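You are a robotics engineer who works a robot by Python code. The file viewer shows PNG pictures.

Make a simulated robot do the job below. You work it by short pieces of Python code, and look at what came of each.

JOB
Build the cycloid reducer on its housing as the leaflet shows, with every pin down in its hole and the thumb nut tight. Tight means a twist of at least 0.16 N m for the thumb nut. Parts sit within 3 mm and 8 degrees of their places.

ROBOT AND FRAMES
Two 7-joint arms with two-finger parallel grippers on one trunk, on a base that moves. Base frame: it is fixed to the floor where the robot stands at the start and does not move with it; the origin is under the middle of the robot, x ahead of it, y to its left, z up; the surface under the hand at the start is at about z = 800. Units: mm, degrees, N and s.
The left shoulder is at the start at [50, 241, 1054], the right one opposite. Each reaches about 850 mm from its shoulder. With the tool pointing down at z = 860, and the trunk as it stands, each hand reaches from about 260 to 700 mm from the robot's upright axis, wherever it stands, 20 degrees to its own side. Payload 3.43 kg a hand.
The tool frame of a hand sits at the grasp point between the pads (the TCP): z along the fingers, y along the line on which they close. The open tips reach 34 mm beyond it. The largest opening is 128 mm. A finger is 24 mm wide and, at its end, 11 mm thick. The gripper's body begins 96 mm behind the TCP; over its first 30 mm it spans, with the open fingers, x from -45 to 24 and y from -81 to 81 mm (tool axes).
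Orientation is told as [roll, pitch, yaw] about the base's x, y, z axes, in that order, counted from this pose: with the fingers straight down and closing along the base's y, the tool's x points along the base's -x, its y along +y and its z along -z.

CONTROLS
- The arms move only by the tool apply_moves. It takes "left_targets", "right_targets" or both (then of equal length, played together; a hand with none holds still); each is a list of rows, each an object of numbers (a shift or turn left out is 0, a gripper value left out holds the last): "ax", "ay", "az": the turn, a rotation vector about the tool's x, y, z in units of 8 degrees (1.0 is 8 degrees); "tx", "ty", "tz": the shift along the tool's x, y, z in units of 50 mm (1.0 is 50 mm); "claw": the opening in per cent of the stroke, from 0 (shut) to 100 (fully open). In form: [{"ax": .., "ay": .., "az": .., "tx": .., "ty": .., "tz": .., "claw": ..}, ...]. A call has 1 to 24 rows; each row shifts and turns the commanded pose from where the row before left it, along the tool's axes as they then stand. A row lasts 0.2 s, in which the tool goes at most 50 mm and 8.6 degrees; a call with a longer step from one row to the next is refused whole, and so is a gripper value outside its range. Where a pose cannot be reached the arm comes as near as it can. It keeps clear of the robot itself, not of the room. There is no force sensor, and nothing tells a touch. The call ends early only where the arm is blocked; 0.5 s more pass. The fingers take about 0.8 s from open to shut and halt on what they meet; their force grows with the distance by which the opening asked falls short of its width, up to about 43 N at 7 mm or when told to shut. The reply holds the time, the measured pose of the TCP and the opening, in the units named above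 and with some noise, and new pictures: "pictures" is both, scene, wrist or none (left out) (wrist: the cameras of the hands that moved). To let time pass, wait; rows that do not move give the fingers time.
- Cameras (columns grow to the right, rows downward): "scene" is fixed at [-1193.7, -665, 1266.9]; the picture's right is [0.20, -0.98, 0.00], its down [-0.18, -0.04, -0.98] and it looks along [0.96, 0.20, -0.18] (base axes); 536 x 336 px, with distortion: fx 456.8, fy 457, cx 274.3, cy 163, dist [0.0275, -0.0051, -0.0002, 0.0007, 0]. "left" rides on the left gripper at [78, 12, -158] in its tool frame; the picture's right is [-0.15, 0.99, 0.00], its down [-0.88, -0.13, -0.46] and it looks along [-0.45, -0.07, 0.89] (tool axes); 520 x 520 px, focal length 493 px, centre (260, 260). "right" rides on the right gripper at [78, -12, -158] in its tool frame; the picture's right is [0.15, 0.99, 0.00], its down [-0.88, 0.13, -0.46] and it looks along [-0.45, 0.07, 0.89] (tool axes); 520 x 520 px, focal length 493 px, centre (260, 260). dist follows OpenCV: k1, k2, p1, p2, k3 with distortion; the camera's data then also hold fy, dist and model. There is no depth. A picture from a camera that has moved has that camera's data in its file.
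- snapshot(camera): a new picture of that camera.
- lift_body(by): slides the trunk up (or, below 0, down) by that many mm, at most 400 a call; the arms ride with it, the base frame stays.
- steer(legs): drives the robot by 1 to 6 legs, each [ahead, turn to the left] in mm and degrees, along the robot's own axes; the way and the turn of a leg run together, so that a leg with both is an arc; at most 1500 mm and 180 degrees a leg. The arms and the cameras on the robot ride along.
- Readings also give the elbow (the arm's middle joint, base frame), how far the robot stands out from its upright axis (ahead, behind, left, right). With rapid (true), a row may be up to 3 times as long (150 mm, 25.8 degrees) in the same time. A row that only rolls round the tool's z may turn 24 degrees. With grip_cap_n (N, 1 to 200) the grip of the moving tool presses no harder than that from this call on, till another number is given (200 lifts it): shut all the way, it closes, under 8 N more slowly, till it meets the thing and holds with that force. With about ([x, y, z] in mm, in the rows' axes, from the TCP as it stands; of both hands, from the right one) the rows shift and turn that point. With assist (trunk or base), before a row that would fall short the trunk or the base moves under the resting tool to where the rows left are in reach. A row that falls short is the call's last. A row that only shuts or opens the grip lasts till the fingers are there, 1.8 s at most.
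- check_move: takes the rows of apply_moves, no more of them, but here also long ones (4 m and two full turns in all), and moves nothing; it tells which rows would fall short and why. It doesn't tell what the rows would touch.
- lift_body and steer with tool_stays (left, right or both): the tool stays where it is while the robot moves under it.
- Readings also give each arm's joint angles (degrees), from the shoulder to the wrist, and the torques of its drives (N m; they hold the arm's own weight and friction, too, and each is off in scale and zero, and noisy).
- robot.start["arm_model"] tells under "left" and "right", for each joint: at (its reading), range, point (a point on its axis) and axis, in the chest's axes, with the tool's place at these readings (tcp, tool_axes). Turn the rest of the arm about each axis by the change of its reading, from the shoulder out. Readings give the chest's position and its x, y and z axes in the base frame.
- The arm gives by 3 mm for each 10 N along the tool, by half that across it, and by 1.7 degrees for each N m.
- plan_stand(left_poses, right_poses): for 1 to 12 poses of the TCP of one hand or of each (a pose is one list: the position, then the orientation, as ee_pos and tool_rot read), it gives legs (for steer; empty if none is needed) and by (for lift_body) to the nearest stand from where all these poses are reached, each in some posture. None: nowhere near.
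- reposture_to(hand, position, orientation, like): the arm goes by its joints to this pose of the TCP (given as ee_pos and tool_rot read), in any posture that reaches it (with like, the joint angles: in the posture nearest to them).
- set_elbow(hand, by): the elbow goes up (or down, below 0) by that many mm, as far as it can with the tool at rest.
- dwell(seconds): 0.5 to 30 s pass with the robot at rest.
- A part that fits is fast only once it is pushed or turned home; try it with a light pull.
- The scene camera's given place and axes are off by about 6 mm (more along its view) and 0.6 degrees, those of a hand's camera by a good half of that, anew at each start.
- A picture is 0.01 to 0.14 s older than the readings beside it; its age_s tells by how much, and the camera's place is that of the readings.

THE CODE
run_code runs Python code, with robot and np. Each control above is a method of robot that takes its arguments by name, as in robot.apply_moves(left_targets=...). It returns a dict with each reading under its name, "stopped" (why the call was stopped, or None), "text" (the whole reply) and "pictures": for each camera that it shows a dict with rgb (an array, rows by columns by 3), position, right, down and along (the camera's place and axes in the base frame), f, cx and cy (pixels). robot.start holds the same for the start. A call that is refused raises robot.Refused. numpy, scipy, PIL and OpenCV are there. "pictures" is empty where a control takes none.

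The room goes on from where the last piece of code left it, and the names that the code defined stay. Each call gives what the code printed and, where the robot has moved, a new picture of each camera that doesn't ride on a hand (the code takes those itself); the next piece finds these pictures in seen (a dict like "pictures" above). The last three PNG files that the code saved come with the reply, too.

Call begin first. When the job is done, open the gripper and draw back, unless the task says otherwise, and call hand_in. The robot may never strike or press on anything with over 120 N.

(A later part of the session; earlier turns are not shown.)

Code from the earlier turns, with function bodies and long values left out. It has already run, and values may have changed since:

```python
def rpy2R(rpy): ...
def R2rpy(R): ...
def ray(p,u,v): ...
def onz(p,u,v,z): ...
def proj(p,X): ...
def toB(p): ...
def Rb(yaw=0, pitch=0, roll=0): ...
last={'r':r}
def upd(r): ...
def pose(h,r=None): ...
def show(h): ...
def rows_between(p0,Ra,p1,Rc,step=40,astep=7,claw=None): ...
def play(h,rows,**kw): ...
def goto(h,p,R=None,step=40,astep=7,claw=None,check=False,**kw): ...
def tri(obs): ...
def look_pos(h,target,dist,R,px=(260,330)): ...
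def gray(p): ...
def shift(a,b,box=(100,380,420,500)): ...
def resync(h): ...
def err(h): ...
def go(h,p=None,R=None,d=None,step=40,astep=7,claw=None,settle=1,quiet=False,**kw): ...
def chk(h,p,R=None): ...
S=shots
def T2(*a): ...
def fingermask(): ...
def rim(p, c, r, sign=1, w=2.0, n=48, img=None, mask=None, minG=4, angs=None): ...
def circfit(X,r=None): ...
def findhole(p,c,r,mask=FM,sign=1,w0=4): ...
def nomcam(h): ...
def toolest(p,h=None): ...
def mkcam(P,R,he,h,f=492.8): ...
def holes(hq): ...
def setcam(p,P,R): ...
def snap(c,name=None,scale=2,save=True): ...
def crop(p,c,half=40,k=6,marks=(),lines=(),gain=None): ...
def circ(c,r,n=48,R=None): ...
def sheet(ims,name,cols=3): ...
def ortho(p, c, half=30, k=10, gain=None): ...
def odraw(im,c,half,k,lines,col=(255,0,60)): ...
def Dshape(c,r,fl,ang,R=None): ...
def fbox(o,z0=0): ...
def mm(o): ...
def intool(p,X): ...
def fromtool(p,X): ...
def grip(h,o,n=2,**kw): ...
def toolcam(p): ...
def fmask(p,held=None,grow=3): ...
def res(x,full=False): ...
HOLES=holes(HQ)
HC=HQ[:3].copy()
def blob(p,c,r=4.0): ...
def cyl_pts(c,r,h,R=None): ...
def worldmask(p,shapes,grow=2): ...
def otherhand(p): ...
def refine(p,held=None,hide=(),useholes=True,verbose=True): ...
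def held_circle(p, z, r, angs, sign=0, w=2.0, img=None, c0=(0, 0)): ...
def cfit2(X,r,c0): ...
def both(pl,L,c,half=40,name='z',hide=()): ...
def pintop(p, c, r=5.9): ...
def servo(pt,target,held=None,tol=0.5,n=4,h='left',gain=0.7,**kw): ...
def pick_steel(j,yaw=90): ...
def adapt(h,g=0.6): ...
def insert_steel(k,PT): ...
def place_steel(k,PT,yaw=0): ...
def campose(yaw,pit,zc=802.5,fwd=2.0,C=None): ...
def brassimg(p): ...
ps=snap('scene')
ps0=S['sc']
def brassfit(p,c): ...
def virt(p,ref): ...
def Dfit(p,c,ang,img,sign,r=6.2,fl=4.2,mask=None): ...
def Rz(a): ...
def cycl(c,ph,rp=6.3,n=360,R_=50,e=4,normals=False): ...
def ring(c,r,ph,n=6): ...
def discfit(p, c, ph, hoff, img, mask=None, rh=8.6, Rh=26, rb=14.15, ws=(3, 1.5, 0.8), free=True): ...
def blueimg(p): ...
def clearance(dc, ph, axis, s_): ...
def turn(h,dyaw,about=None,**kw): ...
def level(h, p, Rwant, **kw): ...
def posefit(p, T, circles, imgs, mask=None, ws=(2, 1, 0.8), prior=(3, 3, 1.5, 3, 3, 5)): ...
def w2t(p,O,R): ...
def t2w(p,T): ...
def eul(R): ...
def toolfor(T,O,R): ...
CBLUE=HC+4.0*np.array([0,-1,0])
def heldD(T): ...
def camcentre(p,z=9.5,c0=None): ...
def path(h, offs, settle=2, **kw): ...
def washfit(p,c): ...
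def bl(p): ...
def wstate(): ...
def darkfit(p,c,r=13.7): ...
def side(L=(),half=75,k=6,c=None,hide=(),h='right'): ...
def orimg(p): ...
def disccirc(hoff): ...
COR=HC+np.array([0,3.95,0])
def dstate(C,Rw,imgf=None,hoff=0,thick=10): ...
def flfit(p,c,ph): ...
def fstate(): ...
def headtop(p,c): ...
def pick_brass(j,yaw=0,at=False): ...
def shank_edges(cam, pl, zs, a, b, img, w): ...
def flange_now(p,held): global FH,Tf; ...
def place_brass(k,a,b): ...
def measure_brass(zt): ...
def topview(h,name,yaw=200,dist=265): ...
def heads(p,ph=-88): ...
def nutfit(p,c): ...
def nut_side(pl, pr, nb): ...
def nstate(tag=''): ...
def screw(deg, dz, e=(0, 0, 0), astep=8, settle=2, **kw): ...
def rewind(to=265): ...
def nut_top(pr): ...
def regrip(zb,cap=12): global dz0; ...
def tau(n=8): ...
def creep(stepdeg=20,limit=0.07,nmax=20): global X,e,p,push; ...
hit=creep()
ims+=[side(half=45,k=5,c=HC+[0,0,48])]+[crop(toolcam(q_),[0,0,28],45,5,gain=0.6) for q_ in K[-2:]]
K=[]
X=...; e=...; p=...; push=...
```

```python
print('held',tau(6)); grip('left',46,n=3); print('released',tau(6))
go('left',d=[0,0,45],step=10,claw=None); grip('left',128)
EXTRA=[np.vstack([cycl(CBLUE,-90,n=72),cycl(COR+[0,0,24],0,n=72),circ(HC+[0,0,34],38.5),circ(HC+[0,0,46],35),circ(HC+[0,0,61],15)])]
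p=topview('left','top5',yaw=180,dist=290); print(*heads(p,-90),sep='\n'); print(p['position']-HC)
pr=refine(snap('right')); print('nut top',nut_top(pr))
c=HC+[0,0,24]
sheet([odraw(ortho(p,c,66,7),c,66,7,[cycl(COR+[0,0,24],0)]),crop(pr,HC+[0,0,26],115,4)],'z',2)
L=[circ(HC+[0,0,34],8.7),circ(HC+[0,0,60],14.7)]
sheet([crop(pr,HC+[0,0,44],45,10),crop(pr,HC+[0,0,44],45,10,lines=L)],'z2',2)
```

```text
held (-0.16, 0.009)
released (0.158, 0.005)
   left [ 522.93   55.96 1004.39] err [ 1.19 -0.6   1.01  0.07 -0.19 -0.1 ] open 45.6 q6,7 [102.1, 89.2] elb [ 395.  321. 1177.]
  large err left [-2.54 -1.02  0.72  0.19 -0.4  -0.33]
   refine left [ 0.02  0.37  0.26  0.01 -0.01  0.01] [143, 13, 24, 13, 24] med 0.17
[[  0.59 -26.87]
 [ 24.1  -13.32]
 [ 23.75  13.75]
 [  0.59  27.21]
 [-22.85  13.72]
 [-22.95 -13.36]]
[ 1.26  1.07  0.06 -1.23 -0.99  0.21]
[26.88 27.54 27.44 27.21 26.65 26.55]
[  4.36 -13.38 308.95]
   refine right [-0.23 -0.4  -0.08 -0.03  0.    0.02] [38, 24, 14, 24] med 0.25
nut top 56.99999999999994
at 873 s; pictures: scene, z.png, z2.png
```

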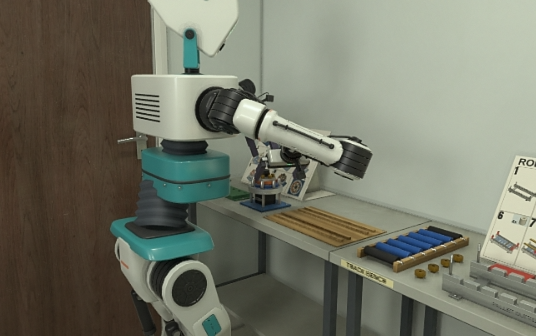

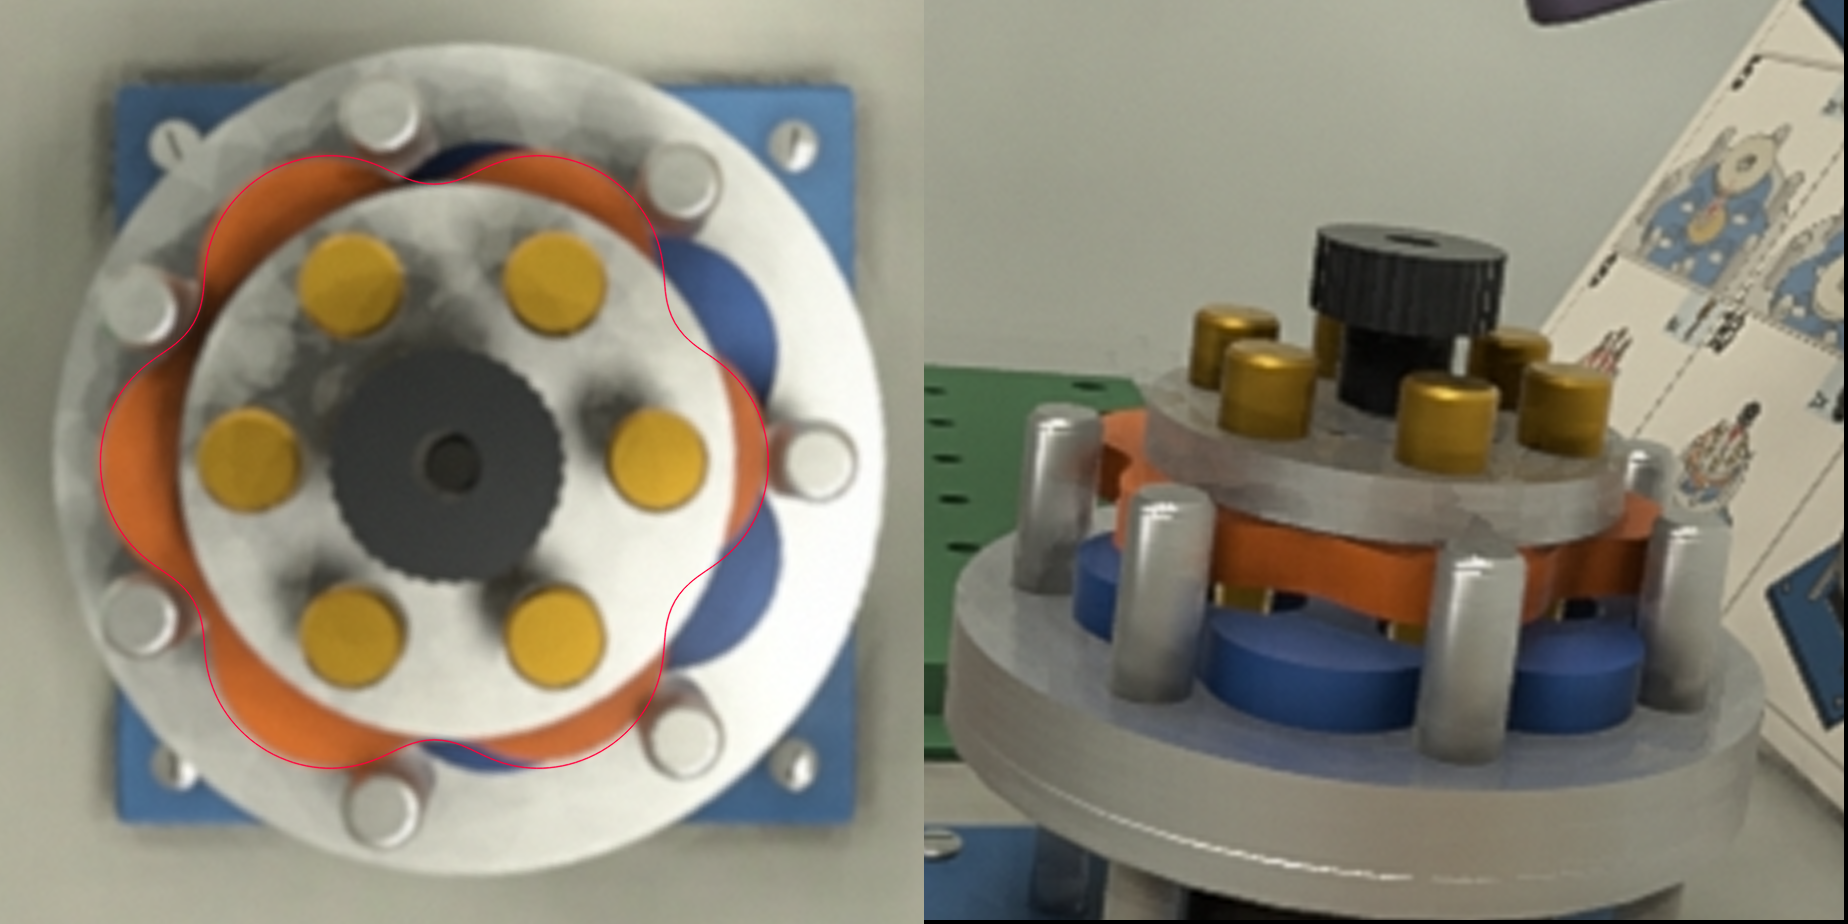

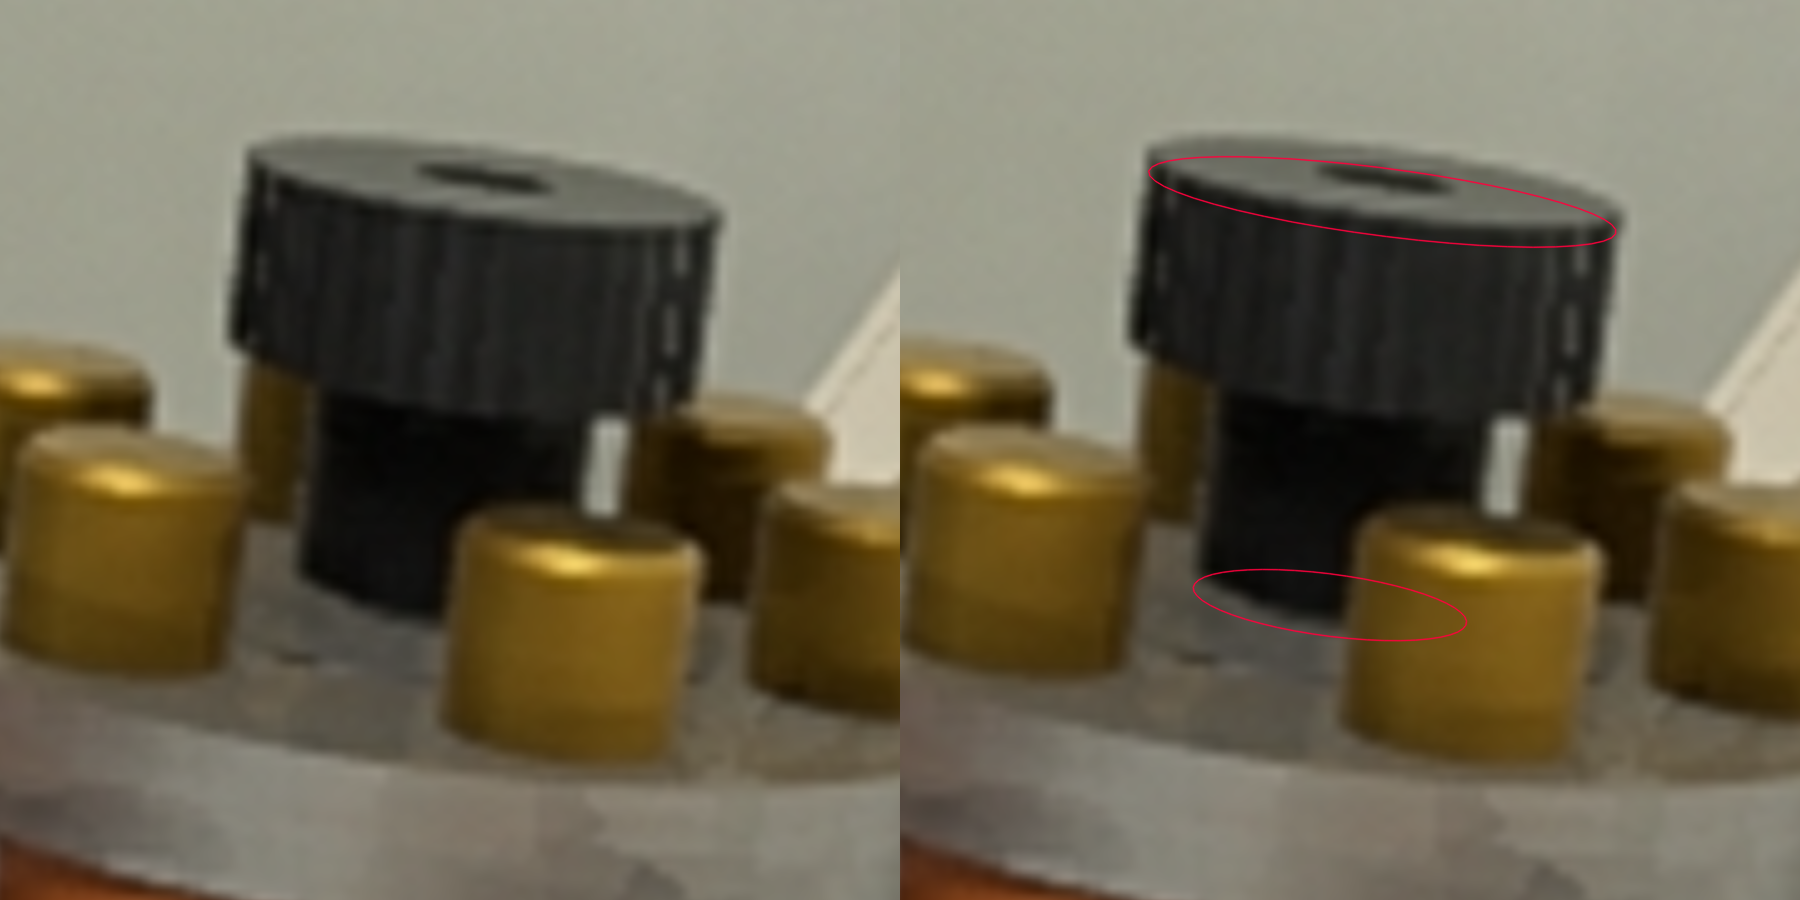

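```python
L=[circ(h_+[0,0,27.3],4.7) for h_ in HOLES]+[circ(c_,6.3) for c_ in ring(HC+[0,0,45.3],27.1,-90)]
im1=crop(pr,HC+[0,0,26],112,4,lines=L)
go('left',[460,200,1030],Rb(90),astep=8)
R=Rb(10,-45); P=look_pos('right',HC+[0,0,25],300,R,(260,330)); print(P,chk('right',P,R))
go('right',d=[0,-10,25],quiet=True); go('right',P,R,astep=8,settle=2); p2=refine(snap('right'))
sheet([im1,crop(p2,HC+[0,0,24],128,3.5,lines=L)],'z',2)
go('right',[420,-60,1020],Rb(0,-25)); go('right',[440,-220,1020],Rb(0,0)); show('left'); show('right')
ps=snap('scene'); ps0=S['sc']
sheet([crop(q_,[300,185],100,4) for q_ in(ps0,ps)]+[crop(q_,[130,145],100,4) for q_ in(ps0,ps)],'z2',2)
```

```text
left [ 460.  200. 1030.] err [-0.73  0.12  2.1   0.2  -0.2  -0.2 ] open 127.8 q6,7 [105.7, -33.9] elb [ 283.  428. 1182.]
[422.32  35.47 976.22] right hand would fall short: row 5 (row 5: the arm would meet the robot's body; short by 14.0 mm and 6.0 degrees; the last pose is in reach with the trunk moved by -250.0 mm; with assist the robot looks for a place from which the rows are in reach)
!! time: 878.3
left_ee_pos: [479.1, -146.3, 1032.0]
left_tool_rot: [-0.3, -0.1, 49.2]
left_opening: 127.8
left_joint angles: [87.3, 65.7, -68.3, 120.4, -81.4, 106.9, -33.6]
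left_joint torques: [8.39, 1.76, 5.22, 0.7, 0.16, -0.28, 0.16]
left_elbow: [496.2, 137.6, 1176.5]
right_ee_pos: [342.5, -259.2, 974.4]
right_tool_rot: [0.4, -46.1, -25.1]
right_opening: 127.8
right_joint angles: [66.7, -7.5, -86.4, 120.6, -156.2, 114.6, -90.1]
right_joint torques: [9.32, -2.42, 5.86, 1.93, -0.77, -0.12, -0.08]
right_elbow: [136.7, -472.2, 1055.7]
right hand out of reach, approached as far as the arm can: row 8 (row 8: the arm would meet the robot's body; short by 13.0 mm and 6.0 degrees)
right joints allow a turn about the tool's z of: [260.0, -120.0]
trunk travel left (down, up): [-346.0, 55.0]
robot x, y, heading: [9.1, -116.2, -41.3]
stands out: [454.0, 280.0, 583.0, 298.0]
chest position: [8.1, -119.7, 1176.5]
chest axes: [[0.7509, -0.6604, 0.0], [0.6604, 0.7509, 0.0], [0.0, 0.0, 1.0]]
  large err right [  6.46 -10.13  -1.82   0.52  -1.01   5.69]
Traceback (most recent call last):
  File "code109", line 6, in <module>
    go('right',d=[0,-10,25],quiet=True); go('right',P,R,astep=8,settle=2); p2=refine(snap('right'))
                                         ~~^^^^^^^^^^^^^^^^^^^^^^^^^^^^^^
  File "code17", line 20, in go
    if bad: raise RuntimeError('move fell short')
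            ^^^^^^^^^^^^^^^^^^^^^^^^^^^^^^^^^^^^^
RuntimeError: move fell short
at 878 s; pictures: scene
```

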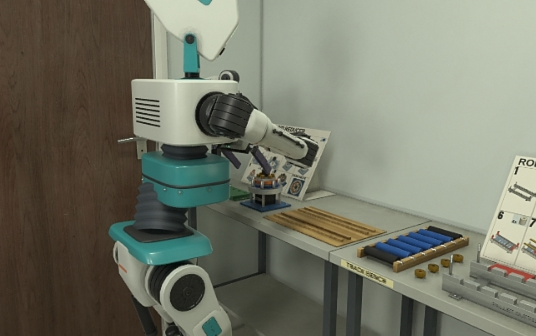

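```python
upd(robot.dwell(seconds=0.5)); resync('right'); p2=refine(snap('right'))
sheet([im1,crop(p2,HC+[0,0,24],128,3.5,lines=L)],'z',2)
for P,R in [([440,-70,1000],Rb(20,-30)),([440,-220,1020],Rb(0,0))]:
    t=chk('right',P,R); print(t); assert 'every row' in t; go('right',P,R)
show('left'); show('right')
ps=snap('scene'); ps0=S['sc']
sheet([crop(q_,[300,185],90,4) for q_ in(ps0,ps)]+[crop(q_,[130,145],45,8) for q_ in(ps0,ps)],'z2',2)
```

```text
refine right [-0.54 -0.13 -0.11 -0.02  0.03  0.  ] [39, 24, 9] med 0.17
every row is in reach
   right [ 440.  -70. 1000.] err [-0.49 -1.76  1.9   0.12 -0.06 -0.05] open 127.8 q6,7 [104.7, -93.1] elb [ 434. -385. 1133.]
every row is in reach
   right [ 440. -220. 1020.] err [-0.36  1.2   2.1   0.1  -0.   -0.3 ] open 127.8 q6,7 [102.2, -97.0] elb [ 384. -506. 1188.]
left pos [ 459.3  199.9 1032.1] rpy [-0.3 -0.1 90. ] open 127.8 q [79.9, 65.6, -63.5, 121.5, -84.8, 106.8, -33.7] elb [ 284.  429. 1178.] chestz 1193.6 t 881.8
right pos [ 439.6 -218.8 1022.1] rpy [ 0.1  0.  -0.3] open 127.8 q [88.4, 38.0, -75.4, 121.1, -83.8, 102.2, -97.0] elb [ 384. -506. 1188.] chestz 1193.6 t 881.8
at 882 s; pictures: scene, z.png, z2.png
```

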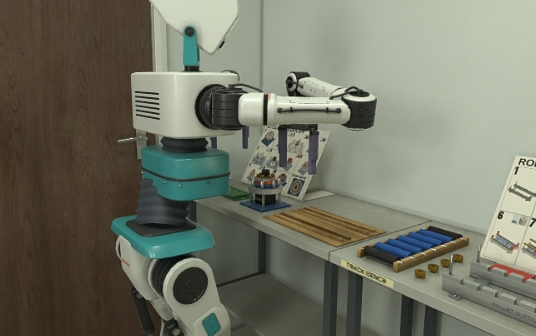

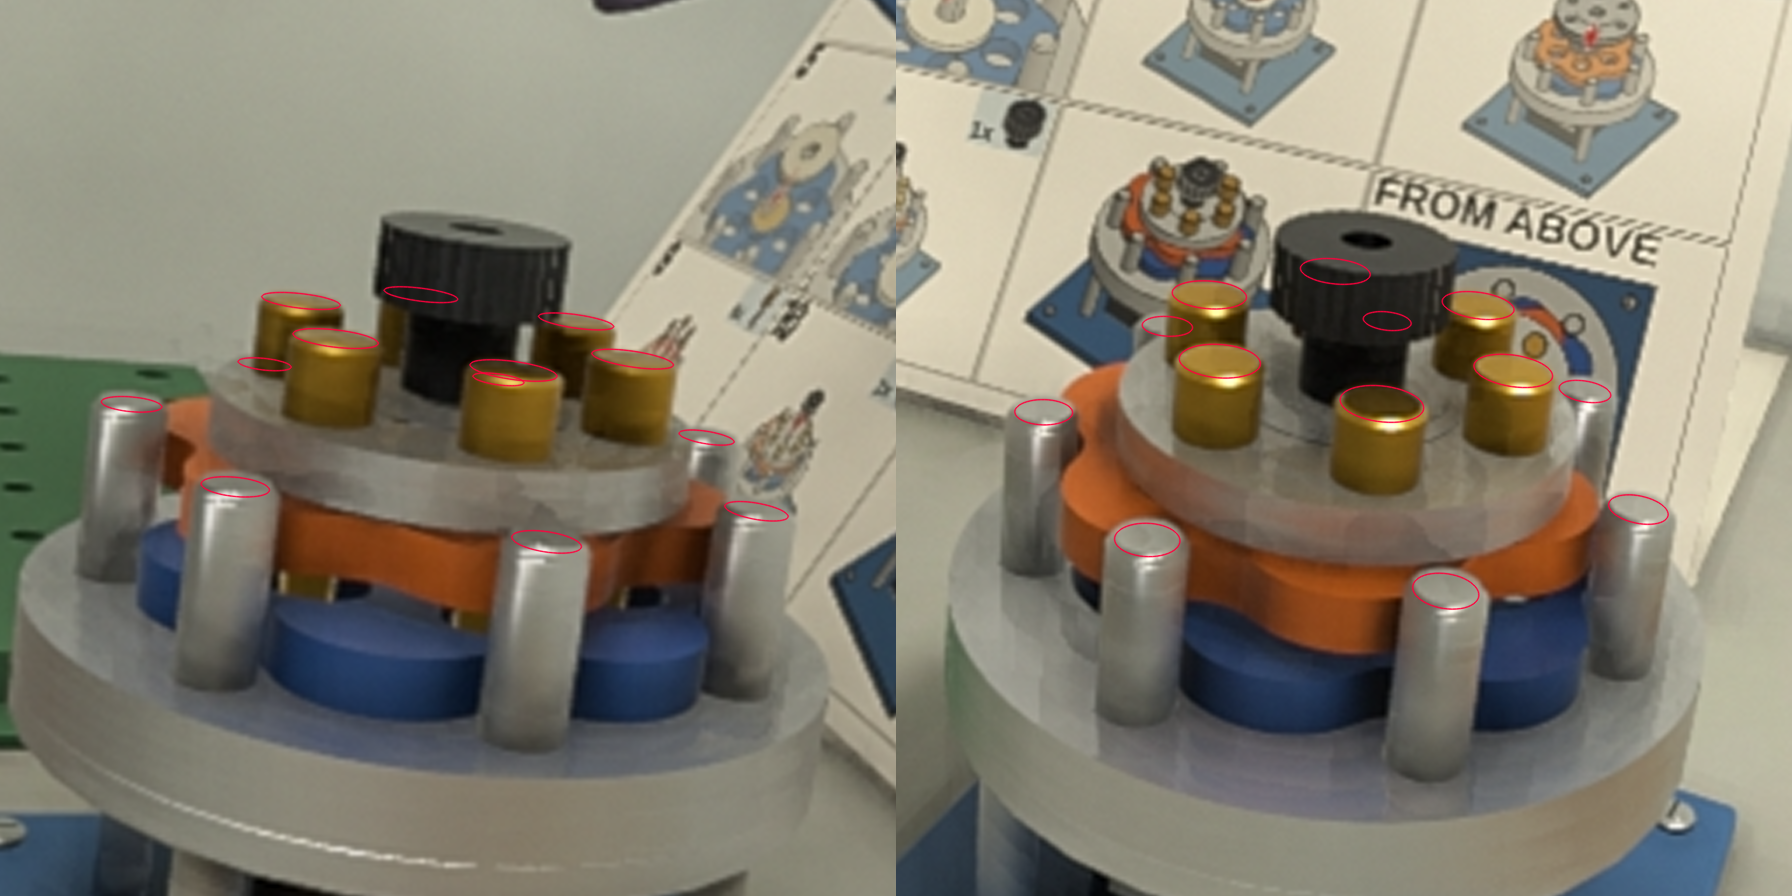

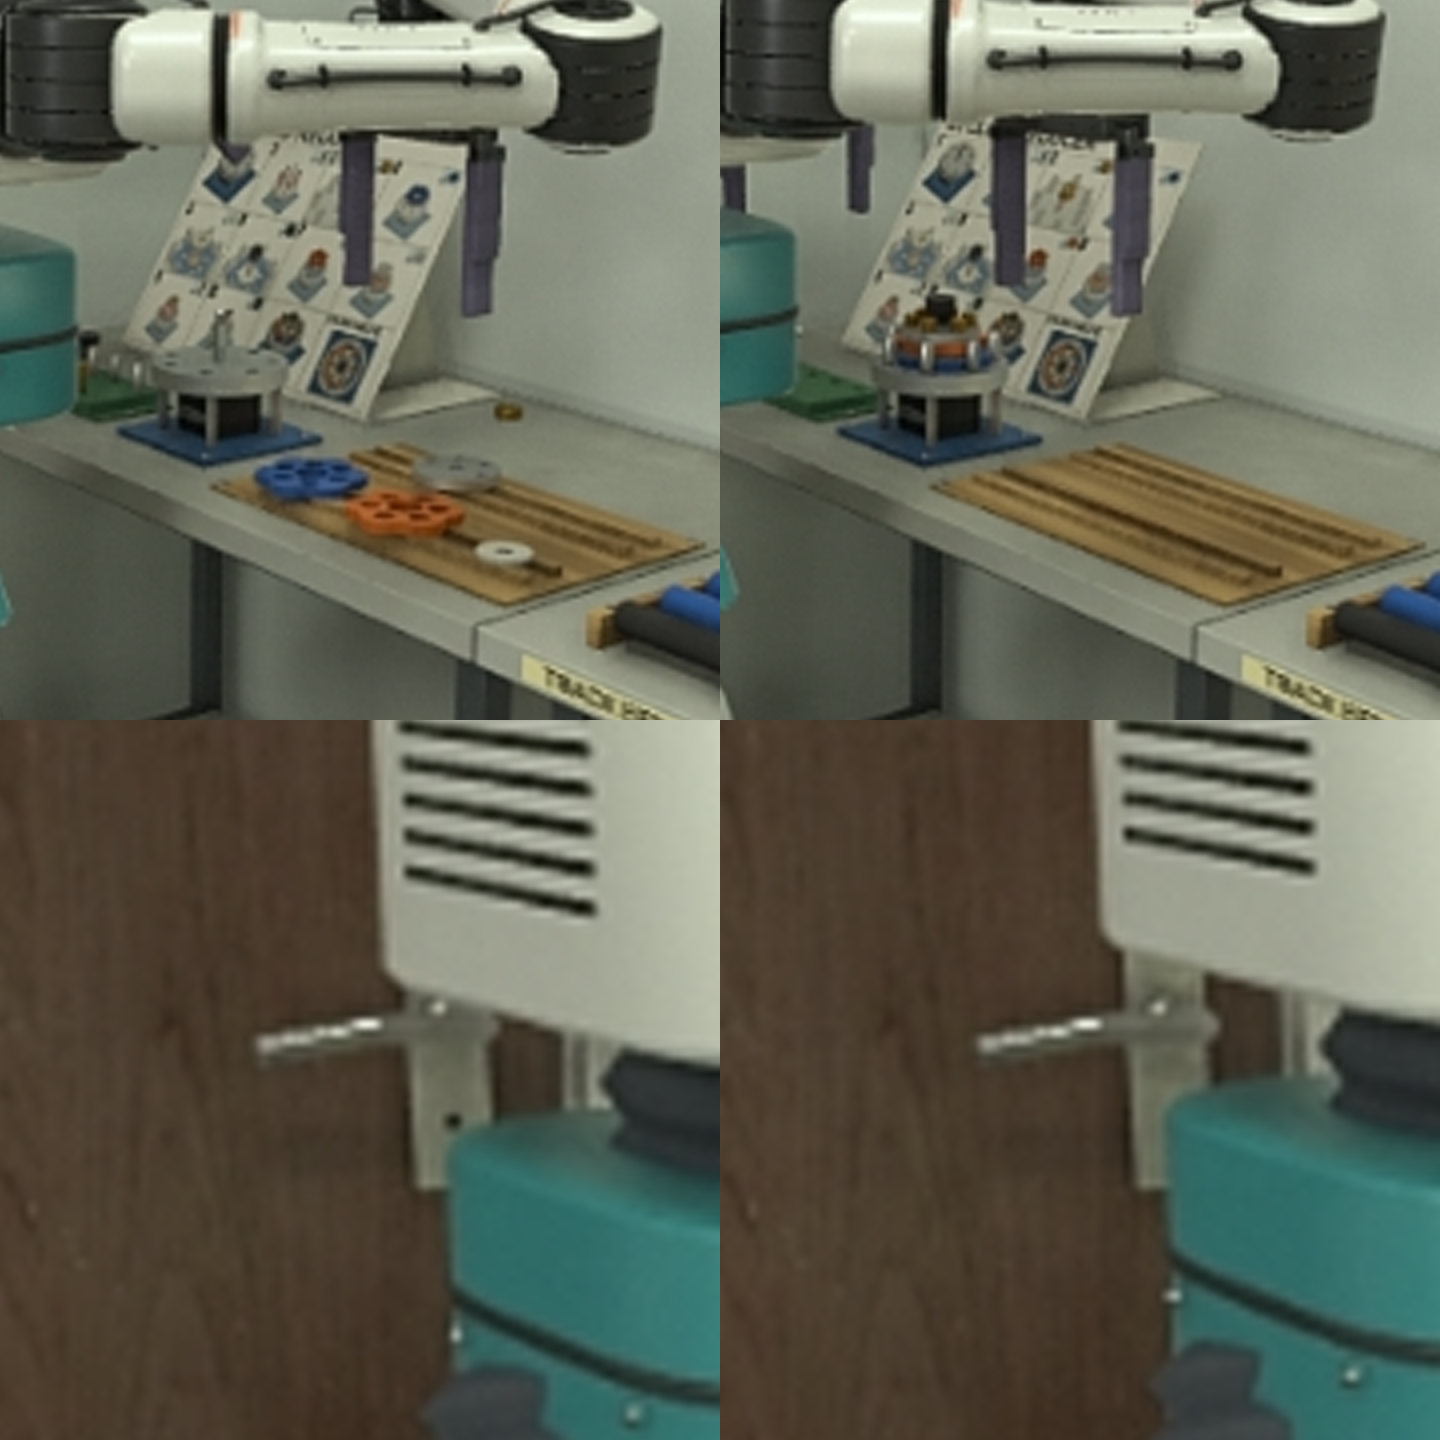

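Request:
hand_in()

```text
Handed in.
```

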